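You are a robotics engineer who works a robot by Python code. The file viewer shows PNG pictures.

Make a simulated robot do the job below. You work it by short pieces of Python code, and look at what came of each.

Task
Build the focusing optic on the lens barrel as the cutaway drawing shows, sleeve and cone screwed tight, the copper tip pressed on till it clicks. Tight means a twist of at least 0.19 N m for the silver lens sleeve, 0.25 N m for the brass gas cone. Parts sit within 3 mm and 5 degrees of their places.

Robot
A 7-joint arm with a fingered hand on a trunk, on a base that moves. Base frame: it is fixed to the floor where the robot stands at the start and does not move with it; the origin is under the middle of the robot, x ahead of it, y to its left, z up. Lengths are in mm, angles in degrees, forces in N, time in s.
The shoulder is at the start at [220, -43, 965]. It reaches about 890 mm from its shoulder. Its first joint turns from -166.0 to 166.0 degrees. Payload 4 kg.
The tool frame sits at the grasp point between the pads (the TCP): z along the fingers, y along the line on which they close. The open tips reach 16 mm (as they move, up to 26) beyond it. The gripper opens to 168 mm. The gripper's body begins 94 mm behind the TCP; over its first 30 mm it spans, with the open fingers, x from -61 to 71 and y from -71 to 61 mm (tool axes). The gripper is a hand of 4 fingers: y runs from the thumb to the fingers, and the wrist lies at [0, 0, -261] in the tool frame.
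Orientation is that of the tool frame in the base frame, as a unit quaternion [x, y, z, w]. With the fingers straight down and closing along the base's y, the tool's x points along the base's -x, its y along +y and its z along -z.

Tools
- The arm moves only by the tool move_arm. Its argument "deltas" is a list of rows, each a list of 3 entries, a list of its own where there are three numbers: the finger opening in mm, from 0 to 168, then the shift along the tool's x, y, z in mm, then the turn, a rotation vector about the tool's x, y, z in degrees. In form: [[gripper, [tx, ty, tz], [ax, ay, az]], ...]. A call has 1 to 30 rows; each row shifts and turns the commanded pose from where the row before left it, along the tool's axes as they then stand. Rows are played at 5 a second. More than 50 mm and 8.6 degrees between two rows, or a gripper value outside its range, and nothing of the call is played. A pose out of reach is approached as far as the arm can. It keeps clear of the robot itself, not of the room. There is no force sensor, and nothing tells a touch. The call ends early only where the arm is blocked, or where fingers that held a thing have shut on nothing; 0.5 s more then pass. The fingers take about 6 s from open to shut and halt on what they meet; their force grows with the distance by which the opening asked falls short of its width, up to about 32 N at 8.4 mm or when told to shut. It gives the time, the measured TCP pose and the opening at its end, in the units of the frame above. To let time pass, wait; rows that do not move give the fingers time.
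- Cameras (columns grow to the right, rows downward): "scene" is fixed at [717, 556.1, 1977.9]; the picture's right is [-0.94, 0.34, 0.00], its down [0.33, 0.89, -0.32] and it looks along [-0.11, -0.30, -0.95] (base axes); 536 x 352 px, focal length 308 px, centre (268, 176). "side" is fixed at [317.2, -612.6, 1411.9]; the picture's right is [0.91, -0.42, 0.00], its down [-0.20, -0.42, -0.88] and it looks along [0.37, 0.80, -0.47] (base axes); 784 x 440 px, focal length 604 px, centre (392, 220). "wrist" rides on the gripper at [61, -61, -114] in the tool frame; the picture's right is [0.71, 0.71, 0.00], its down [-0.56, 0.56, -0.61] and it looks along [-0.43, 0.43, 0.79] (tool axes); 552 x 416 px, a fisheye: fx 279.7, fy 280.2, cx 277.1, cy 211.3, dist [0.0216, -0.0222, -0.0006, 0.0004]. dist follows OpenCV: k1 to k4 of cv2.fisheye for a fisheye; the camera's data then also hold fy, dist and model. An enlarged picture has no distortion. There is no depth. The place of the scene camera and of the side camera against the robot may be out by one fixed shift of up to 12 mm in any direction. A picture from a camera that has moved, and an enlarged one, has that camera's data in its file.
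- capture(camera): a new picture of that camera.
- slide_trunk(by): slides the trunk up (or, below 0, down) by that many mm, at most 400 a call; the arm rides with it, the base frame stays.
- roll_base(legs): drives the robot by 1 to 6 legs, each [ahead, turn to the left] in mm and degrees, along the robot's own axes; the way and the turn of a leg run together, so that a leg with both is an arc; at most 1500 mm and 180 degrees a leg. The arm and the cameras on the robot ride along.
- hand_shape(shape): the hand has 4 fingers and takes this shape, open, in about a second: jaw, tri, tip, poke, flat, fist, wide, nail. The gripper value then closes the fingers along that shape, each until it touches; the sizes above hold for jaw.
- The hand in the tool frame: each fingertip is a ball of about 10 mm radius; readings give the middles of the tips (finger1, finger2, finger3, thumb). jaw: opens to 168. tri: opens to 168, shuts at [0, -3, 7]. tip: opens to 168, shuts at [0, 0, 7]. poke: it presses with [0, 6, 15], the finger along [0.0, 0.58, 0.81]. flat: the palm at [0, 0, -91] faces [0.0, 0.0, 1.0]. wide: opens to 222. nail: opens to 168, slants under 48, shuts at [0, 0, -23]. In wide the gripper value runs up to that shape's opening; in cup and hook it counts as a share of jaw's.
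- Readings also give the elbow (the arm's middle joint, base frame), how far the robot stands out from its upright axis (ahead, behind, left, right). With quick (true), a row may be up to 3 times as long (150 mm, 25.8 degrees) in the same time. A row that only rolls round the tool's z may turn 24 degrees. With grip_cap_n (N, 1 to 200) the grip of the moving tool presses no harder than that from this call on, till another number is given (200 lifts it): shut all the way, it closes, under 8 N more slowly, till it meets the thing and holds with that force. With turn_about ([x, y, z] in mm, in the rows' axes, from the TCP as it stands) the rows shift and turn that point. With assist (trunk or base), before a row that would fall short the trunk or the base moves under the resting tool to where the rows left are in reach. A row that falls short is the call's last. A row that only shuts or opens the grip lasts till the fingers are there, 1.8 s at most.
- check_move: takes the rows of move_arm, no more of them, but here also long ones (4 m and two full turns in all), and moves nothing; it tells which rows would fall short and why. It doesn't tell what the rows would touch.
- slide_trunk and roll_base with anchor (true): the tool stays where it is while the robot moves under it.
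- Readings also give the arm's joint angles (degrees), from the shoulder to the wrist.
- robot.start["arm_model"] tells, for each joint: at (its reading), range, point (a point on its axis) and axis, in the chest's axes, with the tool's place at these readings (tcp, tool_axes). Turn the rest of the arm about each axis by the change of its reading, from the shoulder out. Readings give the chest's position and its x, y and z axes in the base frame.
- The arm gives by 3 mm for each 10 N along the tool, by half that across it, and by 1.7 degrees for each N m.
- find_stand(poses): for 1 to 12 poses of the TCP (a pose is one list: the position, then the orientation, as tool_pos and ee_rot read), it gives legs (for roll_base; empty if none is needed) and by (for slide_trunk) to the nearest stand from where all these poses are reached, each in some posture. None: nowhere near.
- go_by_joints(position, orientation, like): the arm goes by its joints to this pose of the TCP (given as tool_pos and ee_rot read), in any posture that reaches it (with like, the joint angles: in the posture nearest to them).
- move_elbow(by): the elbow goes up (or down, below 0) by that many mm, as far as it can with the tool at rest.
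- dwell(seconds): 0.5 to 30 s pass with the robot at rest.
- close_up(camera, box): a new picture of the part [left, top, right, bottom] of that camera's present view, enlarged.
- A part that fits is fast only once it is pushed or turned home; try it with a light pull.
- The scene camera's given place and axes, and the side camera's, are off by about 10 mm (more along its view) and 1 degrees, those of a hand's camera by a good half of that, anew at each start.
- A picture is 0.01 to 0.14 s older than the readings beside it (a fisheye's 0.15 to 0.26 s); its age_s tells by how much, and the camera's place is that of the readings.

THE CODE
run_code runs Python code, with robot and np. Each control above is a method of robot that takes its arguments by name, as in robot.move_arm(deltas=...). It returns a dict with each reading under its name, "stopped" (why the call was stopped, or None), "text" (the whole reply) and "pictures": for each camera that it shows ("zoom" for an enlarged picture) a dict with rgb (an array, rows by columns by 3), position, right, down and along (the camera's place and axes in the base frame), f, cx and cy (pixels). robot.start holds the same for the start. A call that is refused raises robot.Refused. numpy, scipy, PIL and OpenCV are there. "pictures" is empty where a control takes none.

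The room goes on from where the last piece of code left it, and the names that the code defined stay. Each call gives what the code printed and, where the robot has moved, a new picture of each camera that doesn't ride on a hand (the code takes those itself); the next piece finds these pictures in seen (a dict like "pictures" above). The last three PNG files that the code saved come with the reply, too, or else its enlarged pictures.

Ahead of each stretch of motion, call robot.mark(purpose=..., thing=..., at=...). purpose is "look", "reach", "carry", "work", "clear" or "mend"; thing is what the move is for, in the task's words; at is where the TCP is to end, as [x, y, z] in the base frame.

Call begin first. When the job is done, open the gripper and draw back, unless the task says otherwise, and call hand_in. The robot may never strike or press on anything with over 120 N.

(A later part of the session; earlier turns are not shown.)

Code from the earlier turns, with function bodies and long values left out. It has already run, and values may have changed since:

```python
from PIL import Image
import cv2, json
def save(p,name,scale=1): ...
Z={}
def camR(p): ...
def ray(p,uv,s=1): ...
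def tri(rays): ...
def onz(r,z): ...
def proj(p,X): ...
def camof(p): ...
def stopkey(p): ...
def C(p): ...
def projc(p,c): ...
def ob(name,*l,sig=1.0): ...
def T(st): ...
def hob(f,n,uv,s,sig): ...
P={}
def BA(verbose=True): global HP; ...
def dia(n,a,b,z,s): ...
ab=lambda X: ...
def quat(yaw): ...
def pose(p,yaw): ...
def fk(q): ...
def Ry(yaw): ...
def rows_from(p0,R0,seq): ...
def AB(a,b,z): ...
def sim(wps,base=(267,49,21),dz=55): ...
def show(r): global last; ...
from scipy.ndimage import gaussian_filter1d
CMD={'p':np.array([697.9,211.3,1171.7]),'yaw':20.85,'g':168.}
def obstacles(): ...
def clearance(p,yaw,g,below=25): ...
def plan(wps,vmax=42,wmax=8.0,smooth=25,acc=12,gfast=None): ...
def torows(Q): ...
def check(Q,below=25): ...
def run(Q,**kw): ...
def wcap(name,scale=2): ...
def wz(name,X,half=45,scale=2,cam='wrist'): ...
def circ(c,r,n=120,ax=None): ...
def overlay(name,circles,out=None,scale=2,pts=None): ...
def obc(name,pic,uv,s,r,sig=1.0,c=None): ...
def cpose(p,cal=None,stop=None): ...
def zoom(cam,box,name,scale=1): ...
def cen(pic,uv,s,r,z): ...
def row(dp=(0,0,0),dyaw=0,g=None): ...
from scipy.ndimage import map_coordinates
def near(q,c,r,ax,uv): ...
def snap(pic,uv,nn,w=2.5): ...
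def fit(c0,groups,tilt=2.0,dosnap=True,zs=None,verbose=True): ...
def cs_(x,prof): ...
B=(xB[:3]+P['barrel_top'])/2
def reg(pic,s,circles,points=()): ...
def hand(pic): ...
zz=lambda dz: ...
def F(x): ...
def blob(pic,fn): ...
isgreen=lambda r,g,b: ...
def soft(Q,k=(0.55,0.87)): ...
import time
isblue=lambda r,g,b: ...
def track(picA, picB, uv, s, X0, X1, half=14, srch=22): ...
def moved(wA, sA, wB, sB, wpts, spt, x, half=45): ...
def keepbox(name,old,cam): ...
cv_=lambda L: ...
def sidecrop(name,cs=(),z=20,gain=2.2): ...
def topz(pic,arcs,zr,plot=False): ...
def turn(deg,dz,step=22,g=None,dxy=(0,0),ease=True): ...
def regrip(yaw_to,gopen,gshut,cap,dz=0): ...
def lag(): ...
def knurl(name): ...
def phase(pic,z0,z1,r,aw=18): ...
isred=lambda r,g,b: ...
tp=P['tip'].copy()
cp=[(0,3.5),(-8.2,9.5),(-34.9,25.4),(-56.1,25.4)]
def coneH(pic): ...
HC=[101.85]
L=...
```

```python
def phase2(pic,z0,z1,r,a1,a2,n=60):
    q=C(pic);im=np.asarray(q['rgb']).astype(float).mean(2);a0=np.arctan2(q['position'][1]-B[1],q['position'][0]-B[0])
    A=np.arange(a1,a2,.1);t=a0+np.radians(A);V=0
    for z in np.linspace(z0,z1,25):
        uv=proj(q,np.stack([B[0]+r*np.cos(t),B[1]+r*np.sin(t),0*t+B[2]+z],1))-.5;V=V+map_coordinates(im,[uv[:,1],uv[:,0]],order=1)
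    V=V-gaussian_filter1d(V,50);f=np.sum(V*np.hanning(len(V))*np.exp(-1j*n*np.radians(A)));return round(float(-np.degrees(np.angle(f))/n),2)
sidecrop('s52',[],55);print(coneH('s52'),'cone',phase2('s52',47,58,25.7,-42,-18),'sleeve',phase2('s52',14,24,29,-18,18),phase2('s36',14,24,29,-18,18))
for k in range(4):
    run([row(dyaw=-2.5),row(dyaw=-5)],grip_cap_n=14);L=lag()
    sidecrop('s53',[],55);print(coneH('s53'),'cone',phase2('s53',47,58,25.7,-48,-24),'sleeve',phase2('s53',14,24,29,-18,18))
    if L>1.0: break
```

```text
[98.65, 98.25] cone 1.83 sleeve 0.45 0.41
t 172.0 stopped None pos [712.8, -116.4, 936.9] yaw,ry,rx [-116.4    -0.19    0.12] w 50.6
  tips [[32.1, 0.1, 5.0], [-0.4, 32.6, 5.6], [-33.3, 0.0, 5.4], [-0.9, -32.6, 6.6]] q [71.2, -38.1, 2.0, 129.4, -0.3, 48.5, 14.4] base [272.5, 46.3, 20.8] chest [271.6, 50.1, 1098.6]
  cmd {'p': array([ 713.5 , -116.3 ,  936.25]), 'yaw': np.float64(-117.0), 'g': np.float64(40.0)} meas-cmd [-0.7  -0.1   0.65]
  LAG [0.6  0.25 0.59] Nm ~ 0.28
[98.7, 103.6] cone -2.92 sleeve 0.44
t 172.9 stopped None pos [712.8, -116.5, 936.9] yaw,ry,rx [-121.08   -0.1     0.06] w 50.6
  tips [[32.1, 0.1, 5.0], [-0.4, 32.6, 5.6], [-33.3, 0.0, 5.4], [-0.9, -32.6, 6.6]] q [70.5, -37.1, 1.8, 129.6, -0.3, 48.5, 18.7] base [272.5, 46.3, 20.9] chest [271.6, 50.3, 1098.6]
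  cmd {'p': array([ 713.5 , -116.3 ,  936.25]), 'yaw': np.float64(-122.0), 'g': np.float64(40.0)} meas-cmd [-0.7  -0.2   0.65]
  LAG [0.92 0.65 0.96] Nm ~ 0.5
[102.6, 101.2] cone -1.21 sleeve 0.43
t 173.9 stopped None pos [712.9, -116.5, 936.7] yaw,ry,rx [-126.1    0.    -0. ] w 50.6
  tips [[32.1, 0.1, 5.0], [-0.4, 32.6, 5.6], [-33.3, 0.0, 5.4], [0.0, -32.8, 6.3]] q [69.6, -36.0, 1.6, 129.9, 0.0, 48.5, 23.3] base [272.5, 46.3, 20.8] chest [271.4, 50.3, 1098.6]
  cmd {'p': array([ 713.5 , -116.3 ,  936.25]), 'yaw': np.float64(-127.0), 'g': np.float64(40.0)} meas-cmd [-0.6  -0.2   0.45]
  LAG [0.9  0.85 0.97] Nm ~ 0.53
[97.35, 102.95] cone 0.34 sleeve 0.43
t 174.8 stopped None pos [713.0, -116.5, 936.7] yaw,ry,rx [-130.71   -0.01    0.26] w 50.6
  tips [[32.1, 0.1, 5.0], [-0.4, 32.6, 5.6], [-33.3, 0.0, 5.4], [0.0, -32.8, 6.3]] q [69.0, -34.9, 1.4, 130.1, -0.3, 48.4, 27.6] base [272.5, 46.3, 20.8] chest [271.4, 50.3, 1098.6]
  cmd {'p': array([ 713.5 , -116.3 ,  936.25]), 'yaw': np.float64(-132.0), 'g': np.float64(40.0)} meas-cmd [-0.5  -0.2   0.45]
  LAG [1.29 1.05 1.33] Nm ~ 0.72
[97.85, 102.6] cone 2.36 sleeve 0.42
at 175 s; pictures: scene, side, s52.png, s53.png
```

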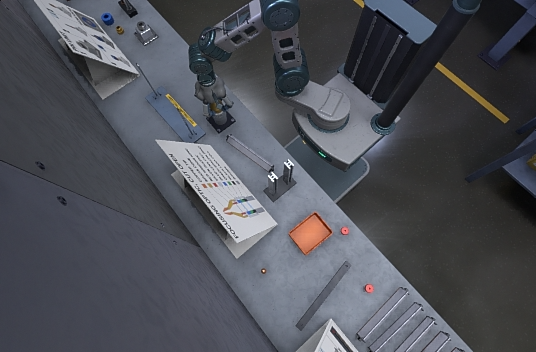

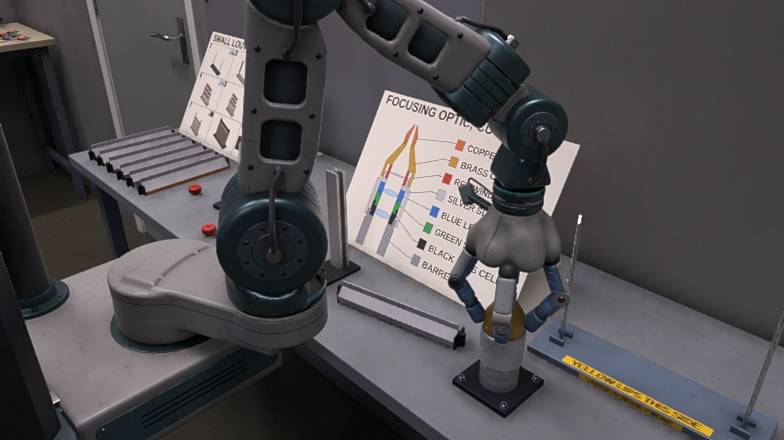

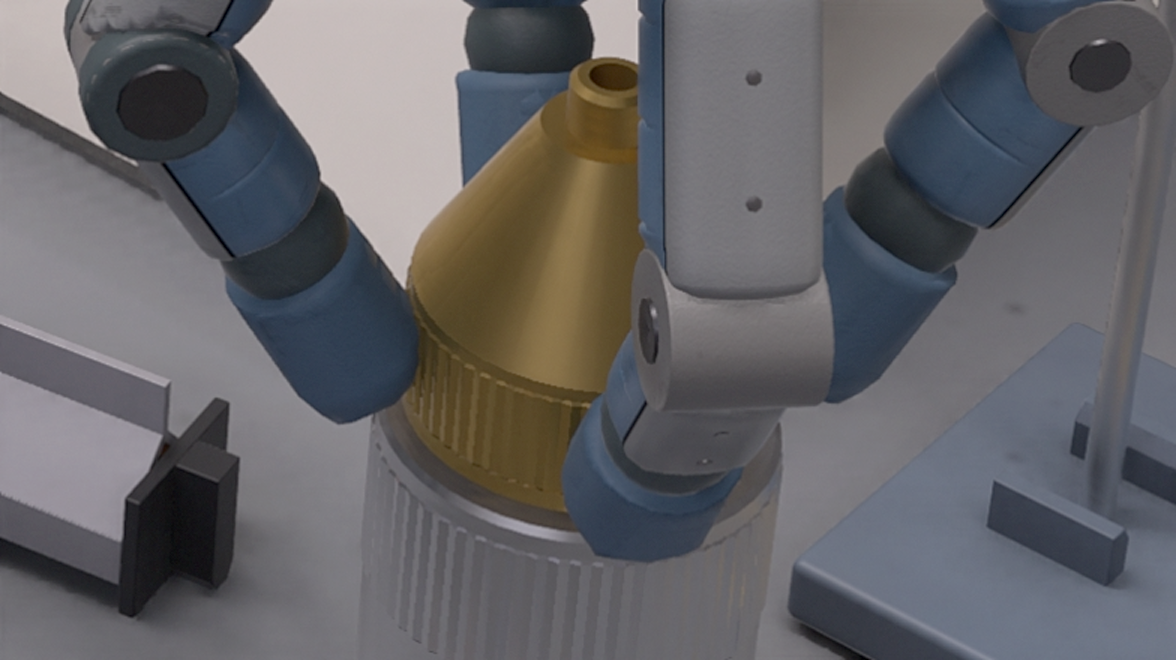

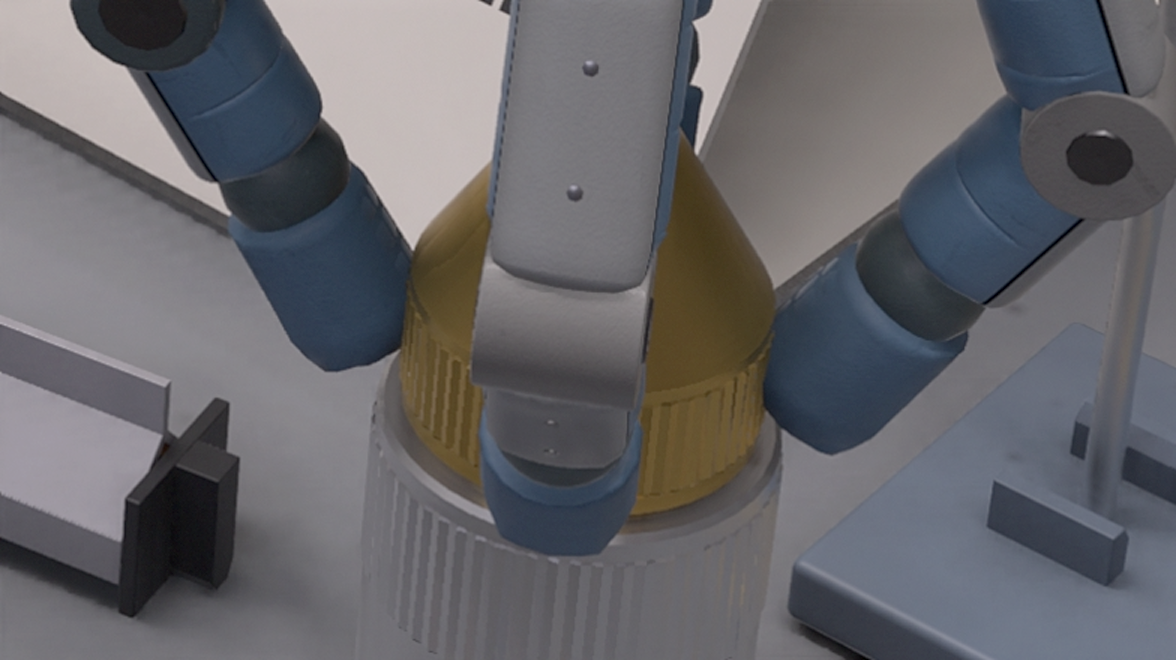

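```python
robot.mark(purpose='clear',thing='brass gas cone',at=F(CMD['p']+[0,0,62]))
run([row(g=62),row((0,0,7),g=62),row((0,0,30),5,g=62),row((0,0,62),12,g=62)]);lag()
print(ab(tp))
Q=soft(plan([([B[0]-5,B[1]+10,1035],-114,56),(AB(690,-110,1072),-100,40),(AB(705,170,1072),-90,38),(AB(800,280,1020),-83,38),([tp[0]-2,tp[1]+8,945],-83,38),([tp[0]+.6,tp[1]+.3,900],-83,38),([tp[0]+.6,tp[1]+.3,868],-83,38)],vmax=44,acc=13,smooth=20),(.7,))
c,ok=check(Q,18)
tpp=[(0,1.5),(0,3.2),(-13,9.5),(-26,9.5)];tp[2]=844.6
if ok and c>15:
    robot.mark(purpose='reach',thing='copper tip',at=F([tp[0],tp[1],836]))
    run(Q);time.sleep(.3)
    sidecrop('s54',cs_(zz(98.5),cp[1:]),70);print(coneH('s54'),'cone',phase2('s54',47,58,25.7,-48,-24),'sleeve',phase2('s54',24,32,29,-18,18))
    wz('w54a',tp-[0,0,13],50);overlay('w54a',cs_(tp,tpp[1:]),scale=1.5);print(hand('w54a')[0])
    wz('c54',P['board_tl'],45,1.5,'scene')
```

```text
t 177.2 stopped None pos [711.4, -117.7, 998.2] yaw,ry,rx [-120.15   -0.2     0.11] w 62.6
  tips [[40.3, 0.3, 6.8], [0.4, 39.7, 7.2], [-40.0, -0.2, 6.2], [0.0, -40.0, 5.1]] q [69.9, -35.9, -5.4, 123.5, -0.3, 61.7, 17.2] base [272.5, 46.3, 20.8] chest [271.4, 49.9, 1098.6]
  cmd {'p': array([ 713.5 , -116.3 ,  998.25]), 'yaw': np.float64(-120.0), 'g': np.float64(62.0)} meas-cmd [-2.1  -1.4  -0.05]
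  LAG [-0.16 -0.45 -0.19] Nm ~ -0.16
[880.83 230.37 843.81]
25 rows; clearance [63, 70, 80, 96, 119, 125, 121, 89, 56, 42, 42, 42, 48, 77, 96, 85, 85, 83, 59, 38, 29, 31, 35, 36, 36]
every row is in reach
t 182.5 stopped None pos [751.2, 512.6, 867.8] yaw,ry,rx [-82.87   0.08  -0.09] w 38.7
  tips [[28.8, -0.3, 6.2], [1.0, 28.9, 5.4], [-29.6, -0.2, 5.9], [0.0, -29.7, 6.9]] q [2.8, -37.8, 45.8, 77.6, -0.1, 56.8, 48.7] base [272.5, 46.3, 20.8] chest [271.4, 50.2, 1098.6]
  cmd {'p': array([753.11, 512.79, 868.  ]), 'yaw': np.float64(-83.0), 'g': np.float64(38.0)} meas-cmd [-1.91 -0.19 -0.2 ]
[98.75, 98.4] cone -2.78 sleeve 2.04
[751.36 512.72 867.58]
at 183 s; pictures: scene, side, s54.png, w54a.png, c54.png
```

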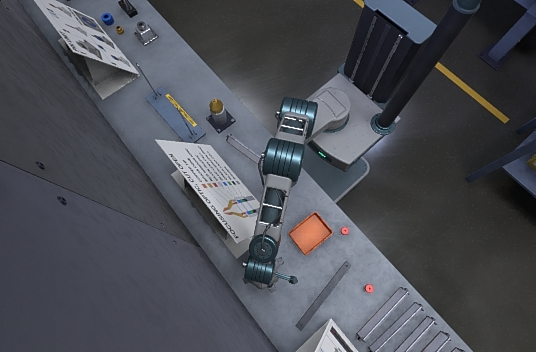

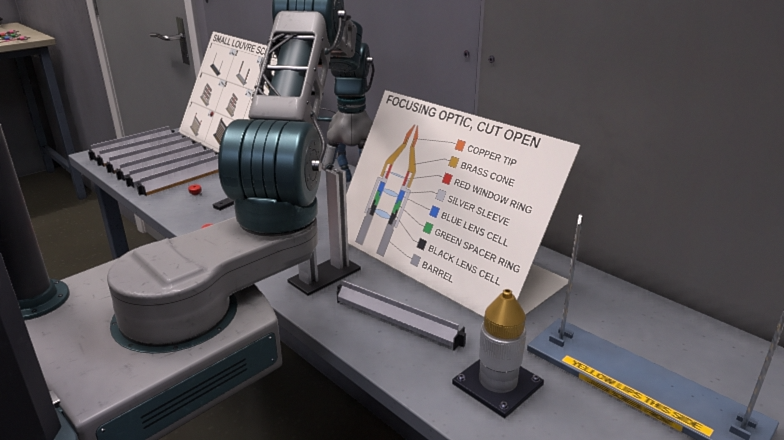

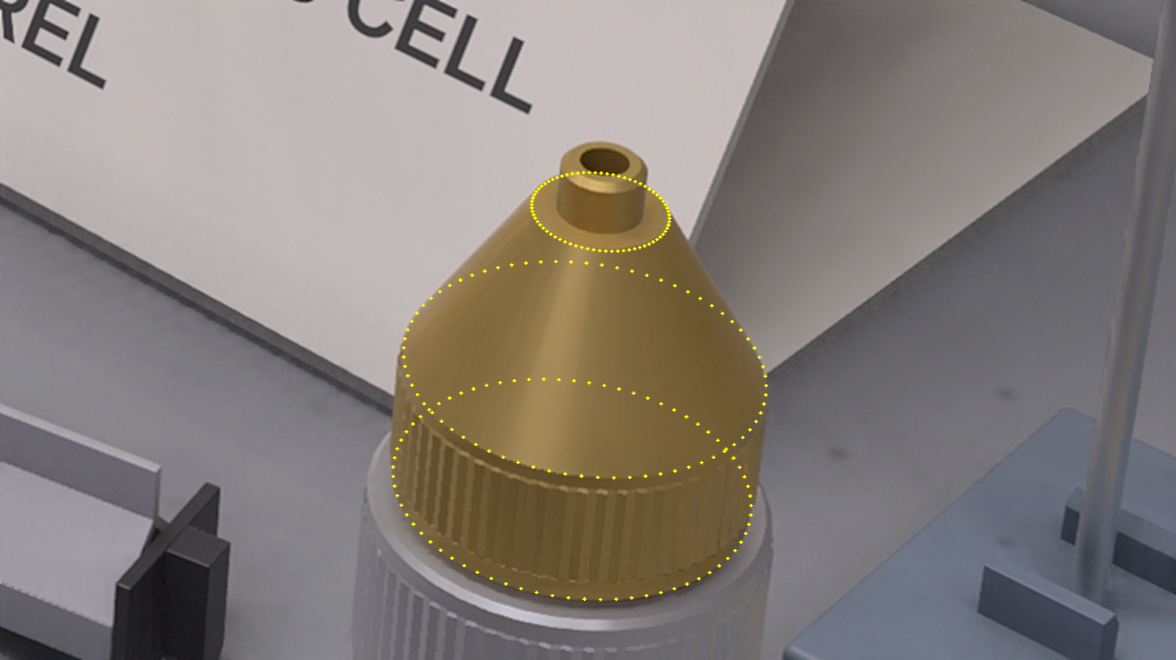

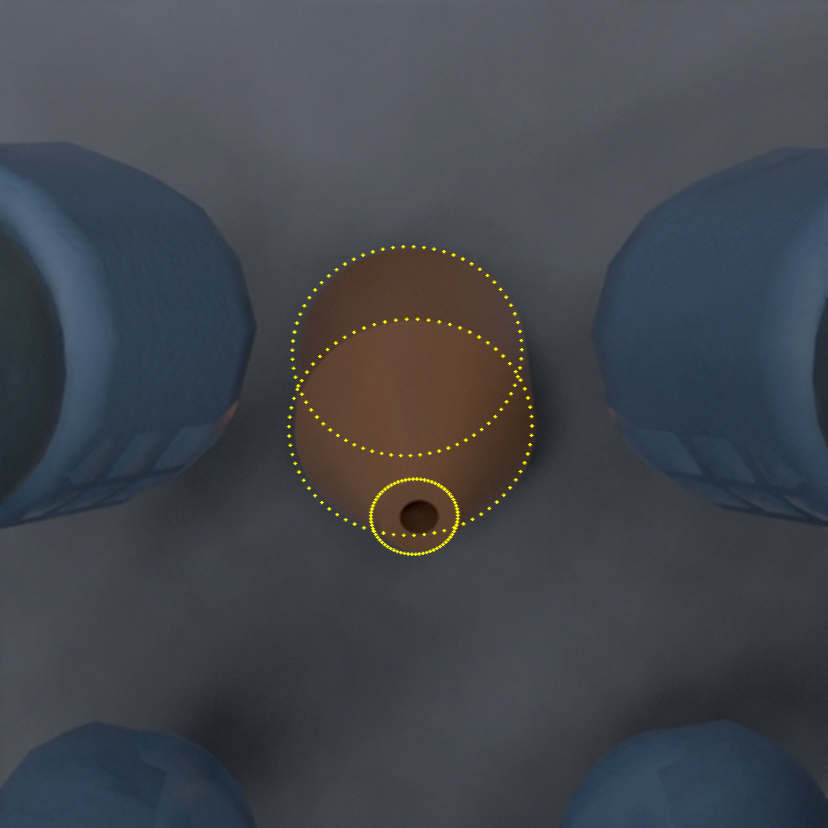

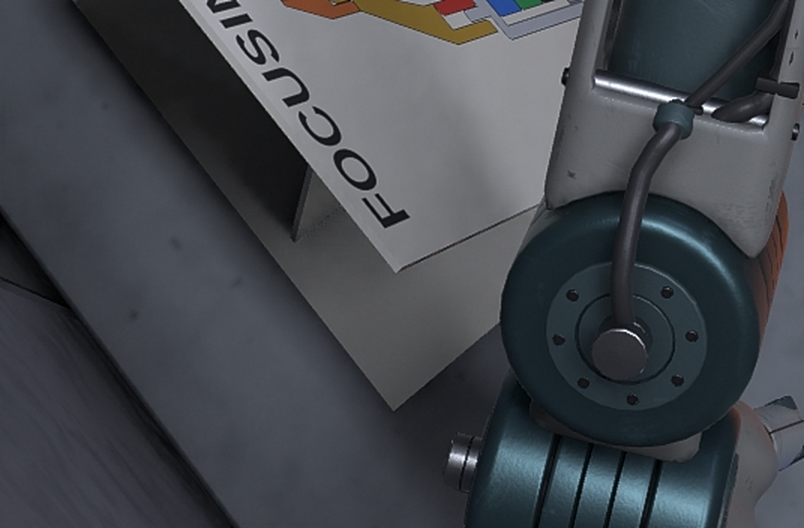

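```python
sidecrop('s55',[],55);sidecrop('s56',[],75)
def edgez(pic,pts,z0,w=1.0):
    # pts: list of (dz,r,angle from the camera's side); returns the height at which the mean profile crosses half way
    q=C(pic);im=np.asarray(q['rgb']).astype(np.float32);a0=np.arctan2(q['position'][1]-B[1],q['position'][0]-B[0]);pts=np.array(pts,float);t=a0+np.radians(pts[:,2])
    zs=np.arange(z0-w,z0+w,.01);V=[]
    for z in zs:
        uv=proj(q,np.stack([B[0]+pts[:,1]*np.cos(t),B[1]+pts[:,1]*np.sin(t),B[2]+z+pts[:,0]],1))-.5
        V.append(map_coordinates(im[...,2],[uv[:,1],uv[:,0]],order=3,prefilter=False).mean())
    g=np.abs(np.gradient(np.array(V)));g=np.maximum(g-.3*g.max(),0);return round(float((zs*g).sum()/g.sum()),3)
top=[(0,4.8,a) for a in np.linspace(150,210,40)];bot=[(-56.1,25.4,a) for a in np.linspace(-50,-40,30)];bot2=[(-56.1,25.4,a) for a in np.linspace(25,45,30)];bot3=[(-56.1,25.4,a) for a in np.linspace(-25,-10,30)]
for n in ('s50_1','s51','s52','s53','s54','s55','s56'):
    z0=99.2 if n=='s50_1' else 98.6
    print(n,[edgez(n,p,z0) for p in (top,bot,bot2,bot3)],'cone',phase2(n,47,58,25.7,-48,-24),phase2(n,47,58,25.7,22,46),'sleeve',phase2(n,26,33,29,-18,18))
A=np.asarray(Z['s53']['rgb'])[180:400,240:540];Bm=np.asarray(Z['s55']['rgb'])[180:400,240:540]
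Image.fromarray(cv2.resize(np.clip(np.vstack([A,Bm]).astype(float)*2,0,255).astype(np.uint8),None,fx=3,fy=3,interpolation=cv2.INTER_CUBIC)).save('cmp.png')
```

```text
s50_1 [99.347, 99.008, 98.985, 98.939] cone -1.09 -2.61 sleeve -0.0
s51 [98.678, 98.473, 98.478, 98.181] cone 1.83 -2.82 sleeve -0.0
s52 [98.625, 98.325, 98.445, 98.117] cone 1.72 0.19 sleeve 0.37
s53 [98.594, 98.187, 98.01, 99.192] cone 2.36 0.41 sleeve 0.3
s54 [98.631, 98.247, 97.994, 98.056] cone -2.78 1.71 sleeve 0.77
s55 [98.609, 98.184, 97.922, 98.06] cone -2.67 1.75 sleeve 0.35
s56 [98.635, 98.226, 97.972, 98.055] cone -2.79 1.61 sleeve -0.0
at 183 s; pictures: s55.png, s56.png, cmp.png
```

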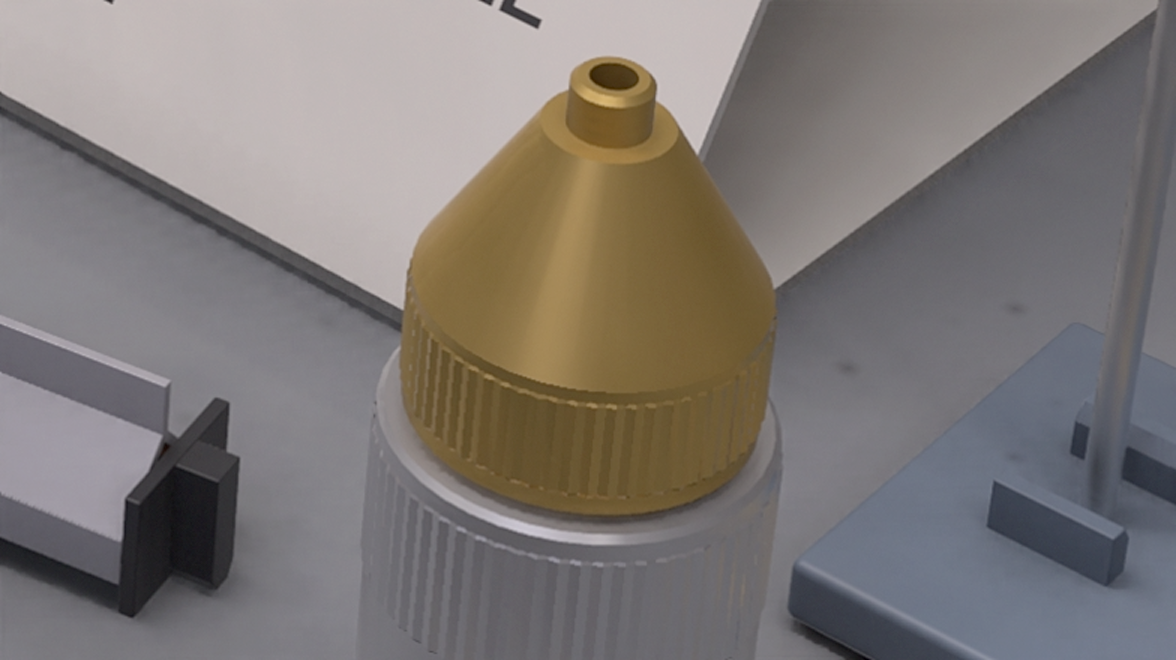

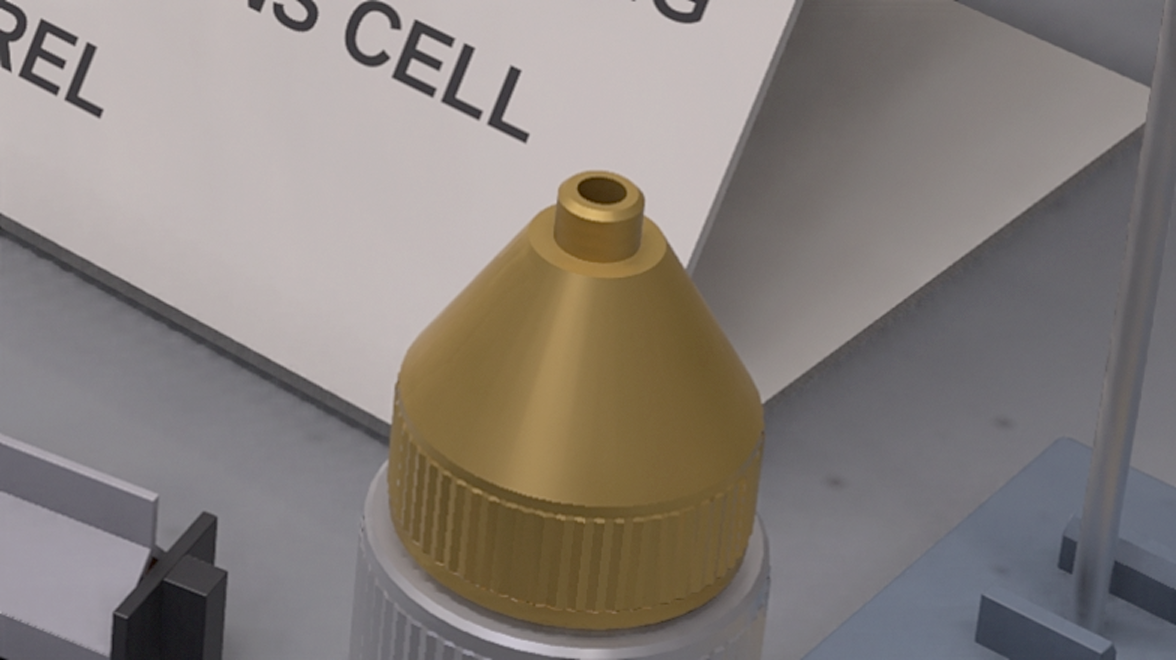

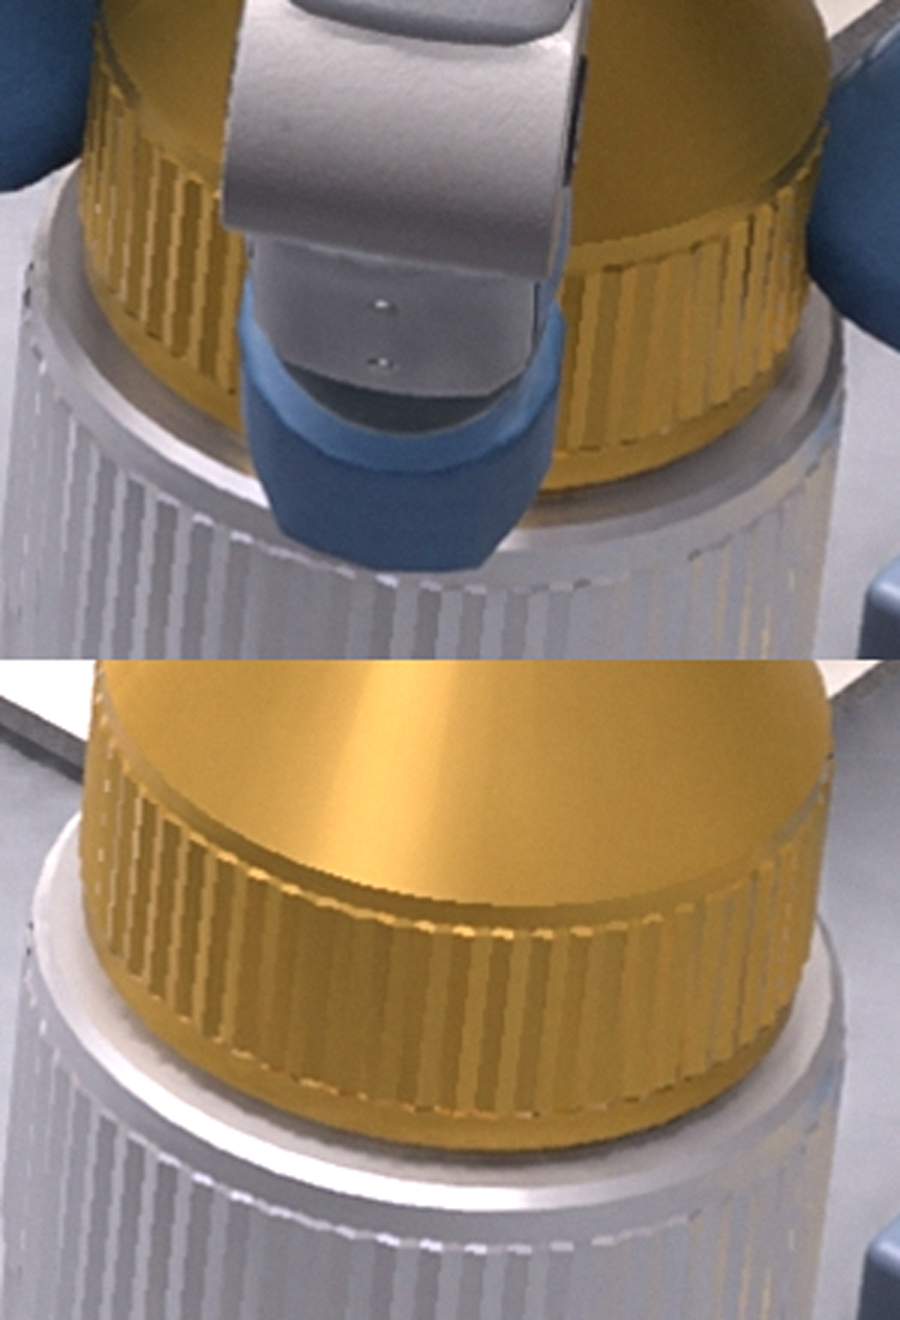

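```python
h,_=hand('w54a');c=cen('w54a',(419.5,516.5),1.5,1.5,844.6);print(c,h)
tg=np.r_[CMD['p'][:2]+(c[:2]-h[:2])*.5,836.3];print(tg)
run(soft(plan([(tg,-83,33)],vmax=13,acc=7),(.7,)));time.sleep(.3)
h=np.array(last['tool_pos']);wz('w57a',h-[0,0,4],60);h=hand('w57a')[0];print(h);overlay('w57a',cs_(h+[0,0,9],tpp[1:]),scale=1.5)
```

```text
[752.71 512.82 844.6 ] [751.36 512.72 867.58]
[753.79 512.85 836.3 ]
t 183.7 stopped None pos [753.0, 512.8, 838.8] yaw,ry,rx [-82.87   0.08  -0.09] w 33.3
  tips [[26.9, -0.1, 7.5], [-0.2, 26.1, 7.2], [-26.0, 0.1, 6.8], [0.0, -25.4, 6.7]] q [2.7, -37.4, 49.3, 77.9, -0.1, 53.1, 48.4] base [272.5, 46.3, 20.8] chest [271.3, 50.1, 1098.6]
  cmd {'p': array([753.79, 512.85, 836.3 ]), 'yaw': np.float64(-83.0), 'g': np.float64(33.0)} meas-cmd [-0.79 -0.05  2.5 ]
[753.11 512.04 838.75]
at 184 s; pictures: scene, side, w57a.png
```

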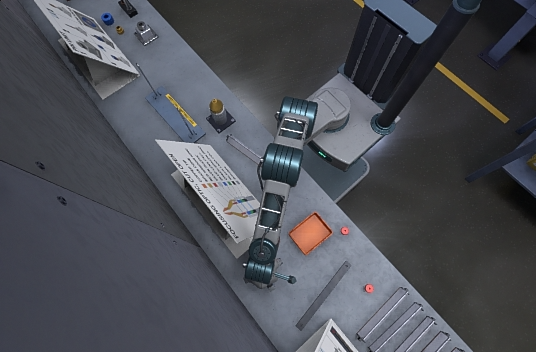

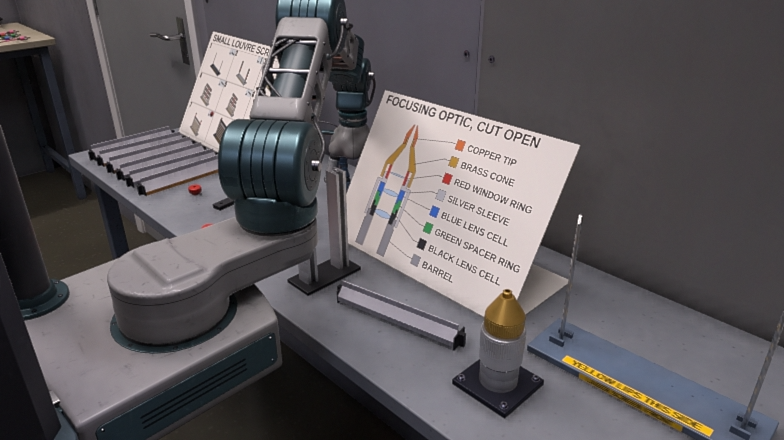

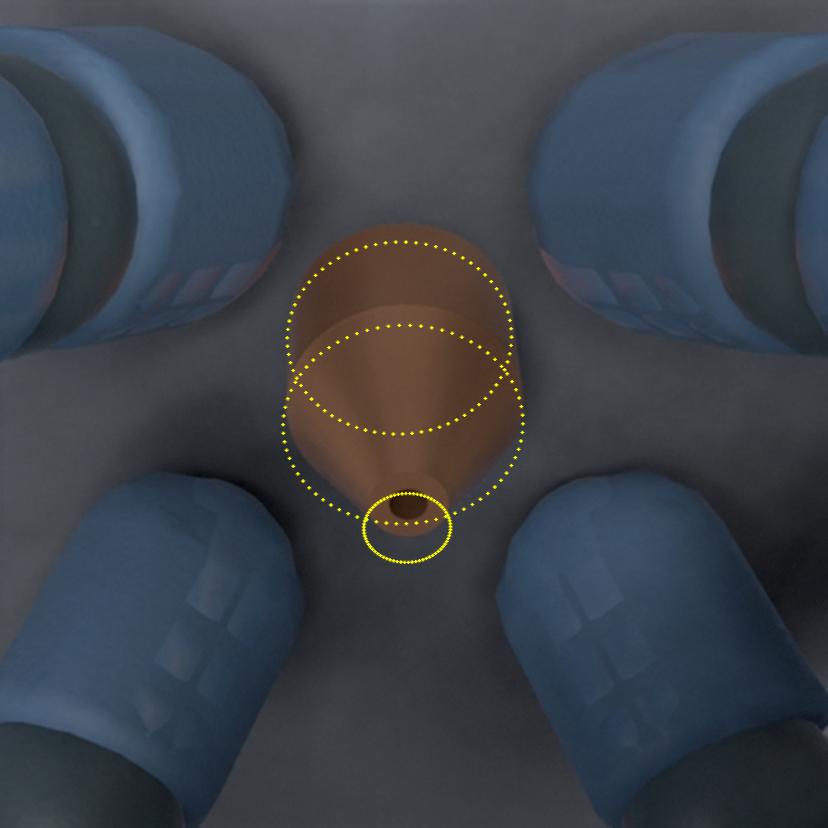

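```python
run([row((0,0,-1.2),g=29),row((0,0,-1.8),g=26)]);time.sleep(.3)
h=np.array(last['tool_pos']);wz('w58a',h-[0,0,4],60);h=hand('w58a')[0];print(h);overlay('w58a',cs_(h+[0,0,9],tpp[1:]),scale=1.5)
def tiphole(pic,X):
    u,sc=track('w57a',pic,(408,505),1.5,hand('w57a')[0]+[0,0,6],X,12,25);return u,sc
u,sc=tiphole('w58a',h+[0,0,8]);zs=np.arange(3,14,.1);pv=np.array([proj(C('w58a'),h+[0,0,z])[0] for z in zs])*1.5;i=np.argmin(abs(pv[:,1]-u[1]));print(u,sc,'top above TCP',zs[i],'lateral px',u[0]-pv[i,0])
if 7.5<zs[i]<11 and abs(u[0]-pv[i,0])<20:
    run([row(g=8)],grip_cap_n=15);time.sleep(.3)
    h=np.array(last['tool_pos']);wz('w59a',h-[0,0,4],60);h=hand('w59a')[0];print(h);overlay('w59a',cs_(h+[0,0,9],tpp[1:]),scale=1.5)
```

```text
t 184.8 stopped None pos [752.1, 512.3, 835.1] yaw,ry,rx [-82.87   0.08  -0.09] w 28.5
  tips [[16.0, 0.2, 2.5], [-0.1, 15.0, 2.6], [-15.8, -0.1, 3.5], [-0.2, -16.7, 2.6]] q [2.6, -37.3, 49.6, 77.8, -0.1, 52.7, 48.4] base [272.5, 46.3, 20.8] chest [271.3, 50.1, 1098.6]
  cmd {'p': array([753.79, 512.85, 834.5 ]), 'yaw': np.float64(-83.0), 'g': np.float64(26.0)} meas-cmd [-1.69 -0.55  0.6 ]
[752.48 511.52 835.09]
[402.88 534.84] 0.9714121 top above TCP 9.500000000000005 lateral px -7.0205127163678185
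t 185.3 stopped None pos [752.1, 512.3, 835.2] yaw,ry,rx [-82.87   0.08  -0.09] w 28.1
  tips [[16.0, 0.2, 2.5], [-0.1, 15.0, 2.6], [-15.8, -0.1, 3.5], [-0.4, -17.1, 4.0]] q [2.6, -37.3, 49.6, 77.8, -0.1, 52.7, 48.4] base [272.5, 46.3, 20.8] chest [271.3, 50.1, 1098.6]
  cmd {'p': array([753.79, 512.85, 834.5 ]), 'yaw': np.float64(-83.0), 'g': np.float64(8.0)} meas-cmd [-1.69 -0.55  0.7 ]
[752.48 511.51 835.1 ]
at 185 s; pictures: scene, side, w58a.png, w59a.png
```

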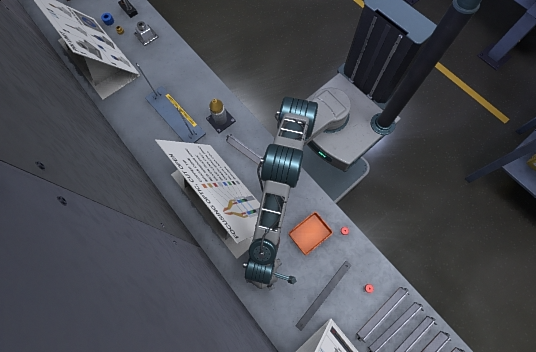

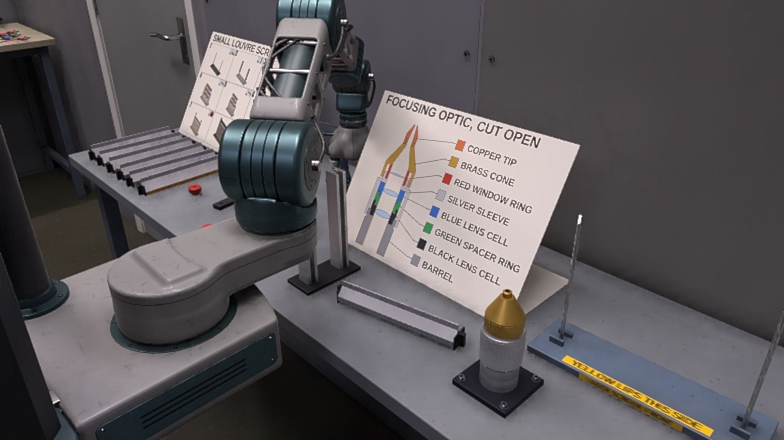

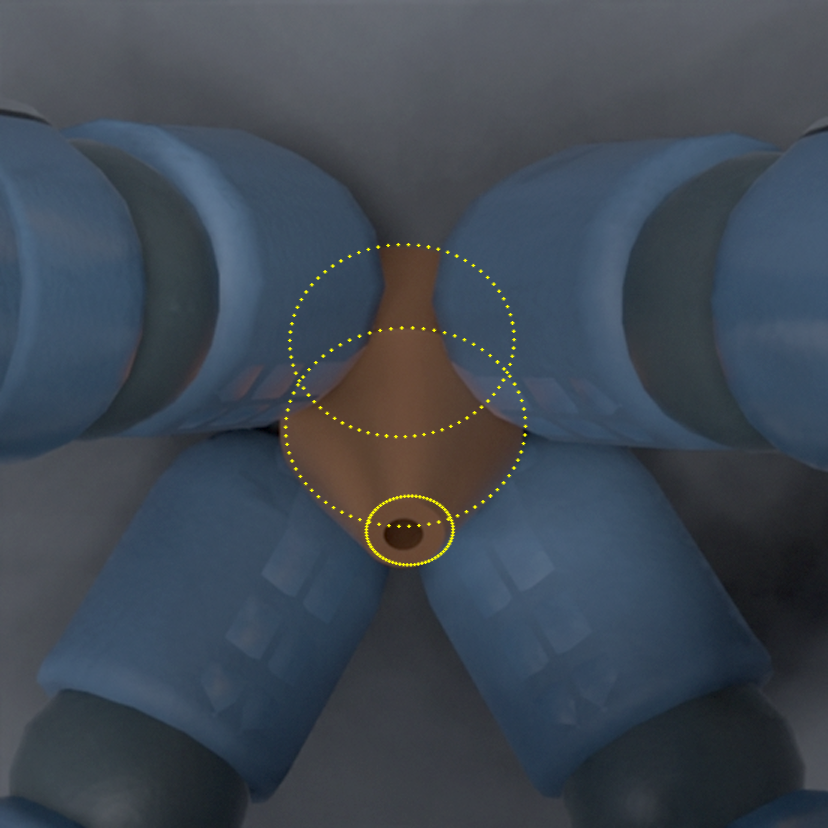

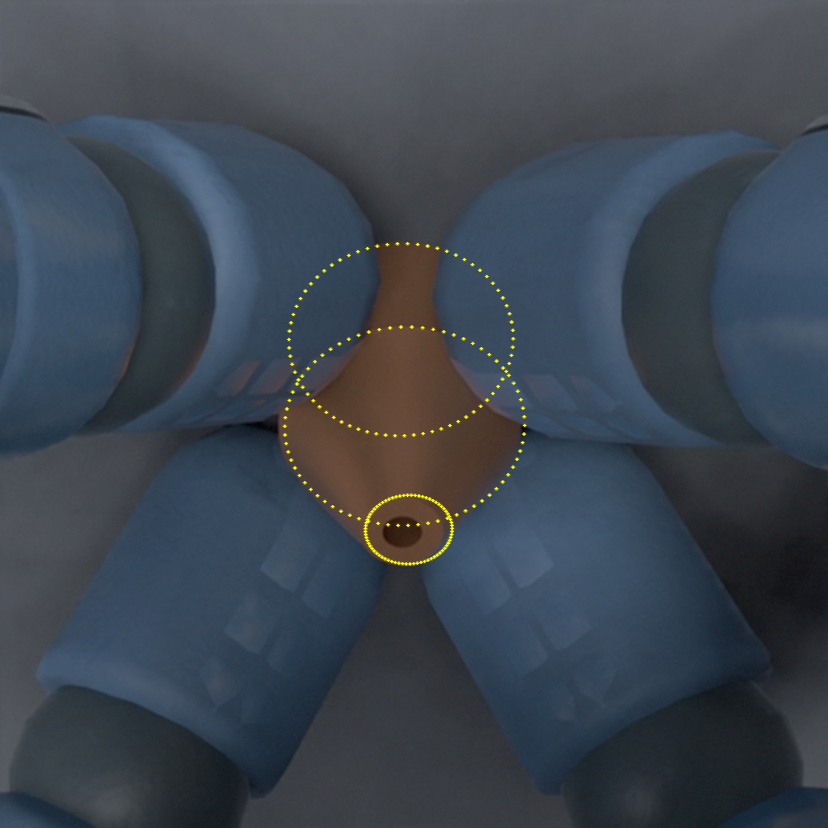

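```python
robot.mark(purpose='carry',thing='copper tip',at=F(zz(107)))
run([row((0,0,3)),row((0,0,10)),row((0,0,22)),row((0,0,34))]);time.sleep(.3)
h=np.array(last['tool_pos']);wz('w60a',h-[0,0,4],60);h=hand('w60a')[0];overlay('w60a',cs_(h+[0,0,9],tpp[1:]),scale=1.5)
u,sc=tiphole('w60a',h+[0,0,9]);zs=np.arange(3,14,.1);pv=np.array([proj(C('w60a'),h+[0,0,z])[0] for z in zs])*1.5;i=np.argmin(abs(pv[:,1]-u[1]));print(u,sc,'top above TCP',zs[i],'lateral px',u[0]-pv[i,0])
if sc>.85 and 8<zs[i]<11 and abs(u[0]-pv[i,0])<20:
    Q=soft(plan([([tp[0]-2,tp[1]+8,945],-83,8),(AB(800,280,1020),-83,8),(AB(705,170,1075),-83,8),(AB(690,-110,1078),-83,8),([713.5,-115.9,1052],-83,8),([713.5,-115.9,998.5],-83,8)],vmax=42,acc=11,smooth=18),(.7,))
    c,ok=check(Q)
    if ok and c>15:
        run(Q);time.sleep(.3)
        wz('w61a',zz(85),90);wz('s61',zz(100),65,1.5,'side');h=hand('w61a')[0];print(h)
```

```text
t 186.6 stopped None pos [751.9, 514.1, 868.5] yaw,ry,rx [-82.87   0.08  -0.09] w 28.1
  tips [[16.0, 0.2, 2.5], [-0.1, 15.0, 2.6], [-15.8, -0.1, 3.5], [-0.4, -17.1, 4.0]] q [2.3, -37.1, 45.5, 77.9, -0.1, 56.8, 48.5] base [272.5, 46.3, 20.8] chest [271.4, 50.3, 1098.6]
  cmd {'p': array([753.79, 512.85, 868.5 ]), 'yaw': np.float64(-83.0), 'g': np.float64(8.0)} meas-cmd [-1.89  1.25  0.  ]
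[397.74 537.24] 0.95718914 top above TCP 9.200000000000006 lateral px -6.578651252159602
27 rows; clearance [35, 33, 31, 35, 52, 78, 88, 91, 101, 108, 73, 45, 39, 40, 46, 73, 108, 136, 142, 131, 110, 96, 87, 75, 68, 66, 65]
every row is in reach
t 192.2 stopped None pos [712.4, -115.1, 997.8] yaw,ry,rx [-82.87   0.08  -0.09] w 27.8
  tips [[16.0, 0.2, 2.5], [-0.1, 15.0, 2.6], [-15.8, -0.1, 3.5], [-0.4, -17.1, 4.0]] q [73.9, -42.4, -3.4, 121.8, 0.3, 61.9, -18.1] base [272.5, 46.3, 20.8] chest [271.4, 49.9, 1098.2]
  cmd {'p': array([ 713.5, -115.9,  998.5]), 'yaw': np.float64(-83.0), 'g': np.float64(8.0)} meas-cmd [-1.1  0.8 -0.7]
[ 712.19 -115.6   997.33]
at 192 s; pictures: scene, side, w60a.png, w61a.png, s61.png
```

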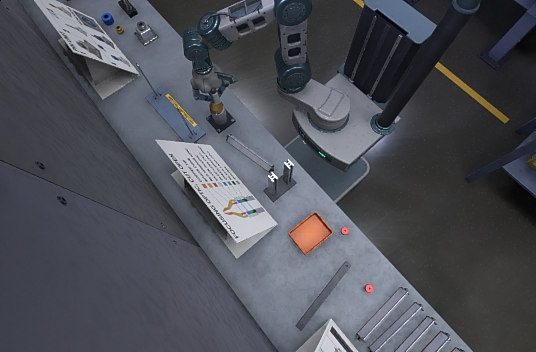

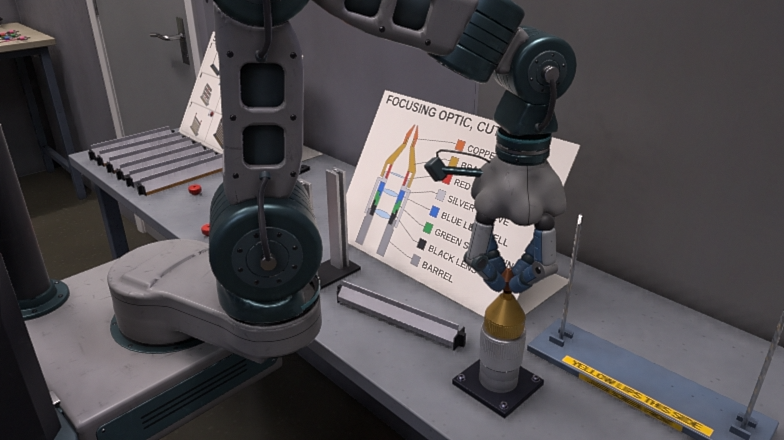

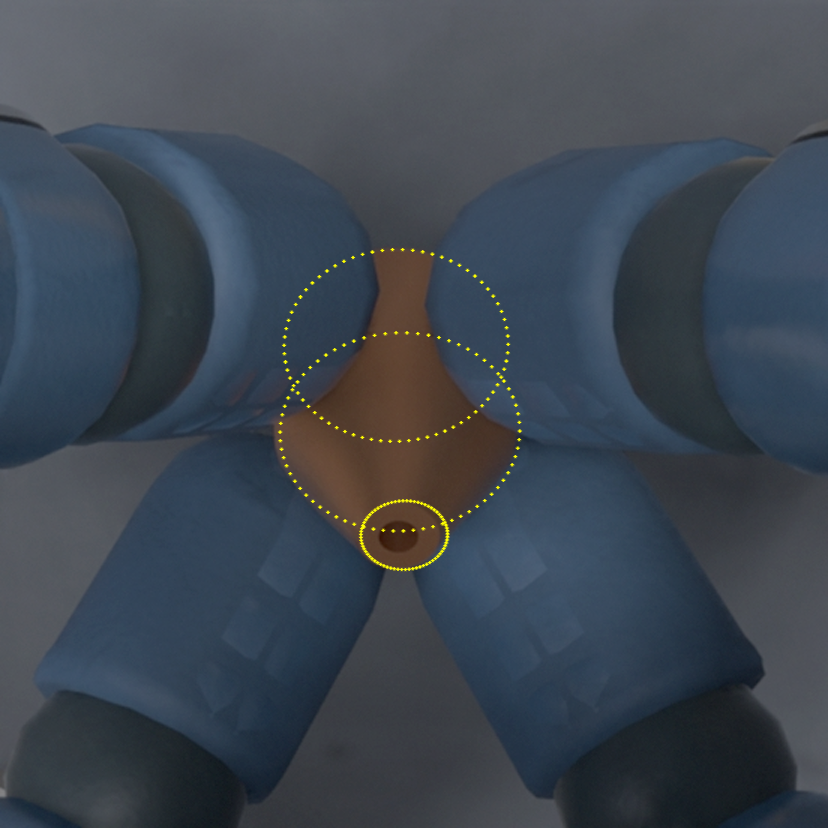

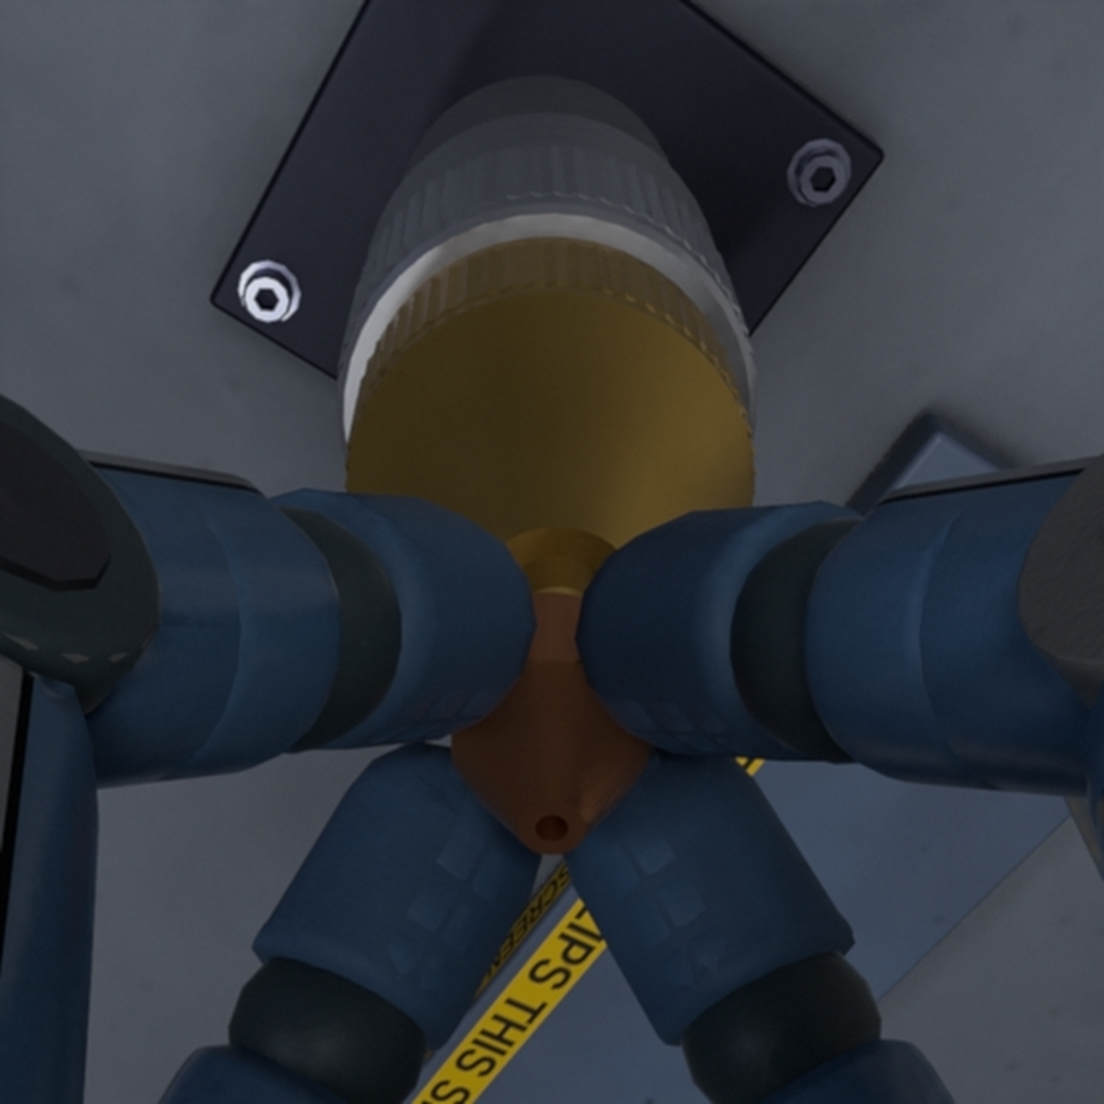

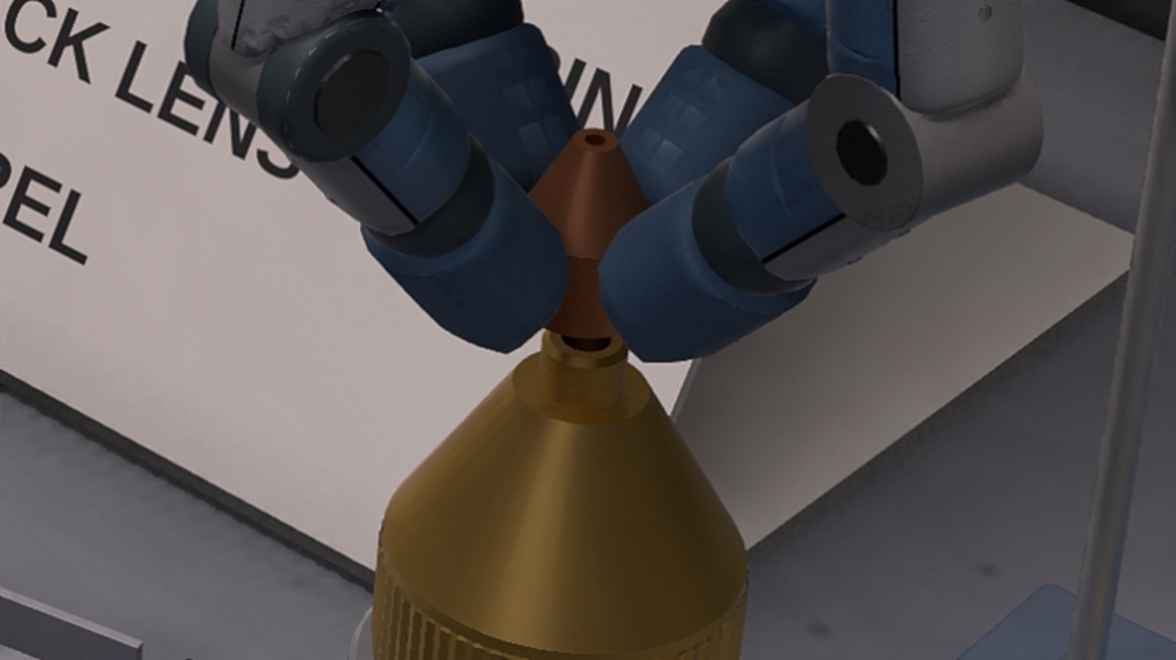

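```python
reg('w61a',2,[(zz(-7.5),28.7,[(539,113),(480,124),(600,125)]),(zz(-47),26,[(537,76),(480,87),(595,88)])],[(P['boltB'],(267,299)),(P['boltD'],(823,178))])
h=hand('w61a')[0];print(h)
xc=fit(zz(98.5),[('s56',1.5,0,3.5,[(577,188),(627,192),(601,177),(603,203)]),('s56',1.5,-8.2,9.5,[(529,235),(667,245),(604,277)]),('w61a',2,-35.5,25.6,[(346,480),(755,470)]),('w61a',2,-56.1,25.5,[(548,238),(470,253),(630,256),(400,301),(700,308)])],tilt=.01)
hole,e=tri([ray(C('w61a'),(552,827),2),ray(C('s61'),(595,138.5),1.5)]);print('hole',hole,e)
G=[('w61a',2,0,1.5,[(536,827),(568,827),(552,815),(552,840)]),('w61a',2,-13,9.5,[(451,742),(651,745)]),('w61a',2,-26,9.5,[(552,594),(572,596)]),
   ('s61',1.5,0,1.5,[(584,138),(606,139),(595,133),(595,144)]),('s61',1.5,-26,9.5,[(585,337),(555,332),(610,336)]),('s61',1.5,-13,9.5,[(585,259)])]
for t in (.01,3): x=fit(hole,G,tilt=t);o=cs_(x,[(-26,1)])[0][0]-xc[:3];print(o)
wz('w61b',h-[0,0,10],46,1);overlay('w61b',cs_(x,tpp[1:])+cs_(xc,[(-1.2,5.9),(-8.2,9.5)]),scale=1.5);overlay('s61',cs_(x,tpp[1:])+cs_(xc,[(-1.2,5.9),(-8.2,9.5)]),scale=1.5)
```

```text
reg [-0.56  0.95 -0.38 -0.04 -0.09 -0.06] [-0.5 -0.1 -0.2  0.5  0.5  0.1 -2.5  0.8  1.1 -0.2 -0.9  1.6 -0.6 -0.4 -0.8 -0.5]
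[ 712.18 -116.59  998.28]
fit [ 712.94 -116.21  974.73   -0.     -0.  ] sd [0.1  0.09 0.14 0.01 0.01] res [ 0.   1.1  0.6  0.1 -2.  -2.2  0.6  0.7  0.6 -0.   0.1  0.1  0.4  0.3 -0.  -0.   0. ]
hole [ 710.93 -116.34 1008.21] [0.22, 0.22]
fit [ 711.51 -116.67 1007.82   -0.     -0.  ] sd [0.11 0.08 0.1  0.01 0.01] res [ 0.1  0.4  0.5  0.1  0.8 -0.3  1.   0.6 -3.3  2.3 -3.5 -0.4 -0.1 -0.8  0.3 -0.2 -0.  -0.  -0. ]
[-1.43 -0.46  7.09]
fit [ 711.23 -116.5  1007.85   -0.5    -1.26] sd [0.21 0.17 0.09 0.6  0.63] res [ 0.3  0.2  2.  -1.1  0.5 -0.   0.2 -0.1 -1.7  1.8 -3.1 -0.  -0.4 -1.  -0.  -0.2 -0.1 -0.3 -0. ]
[-1.14 -0.52  7.13]
at 192 s; pictures: w61b.png, s61.png
```

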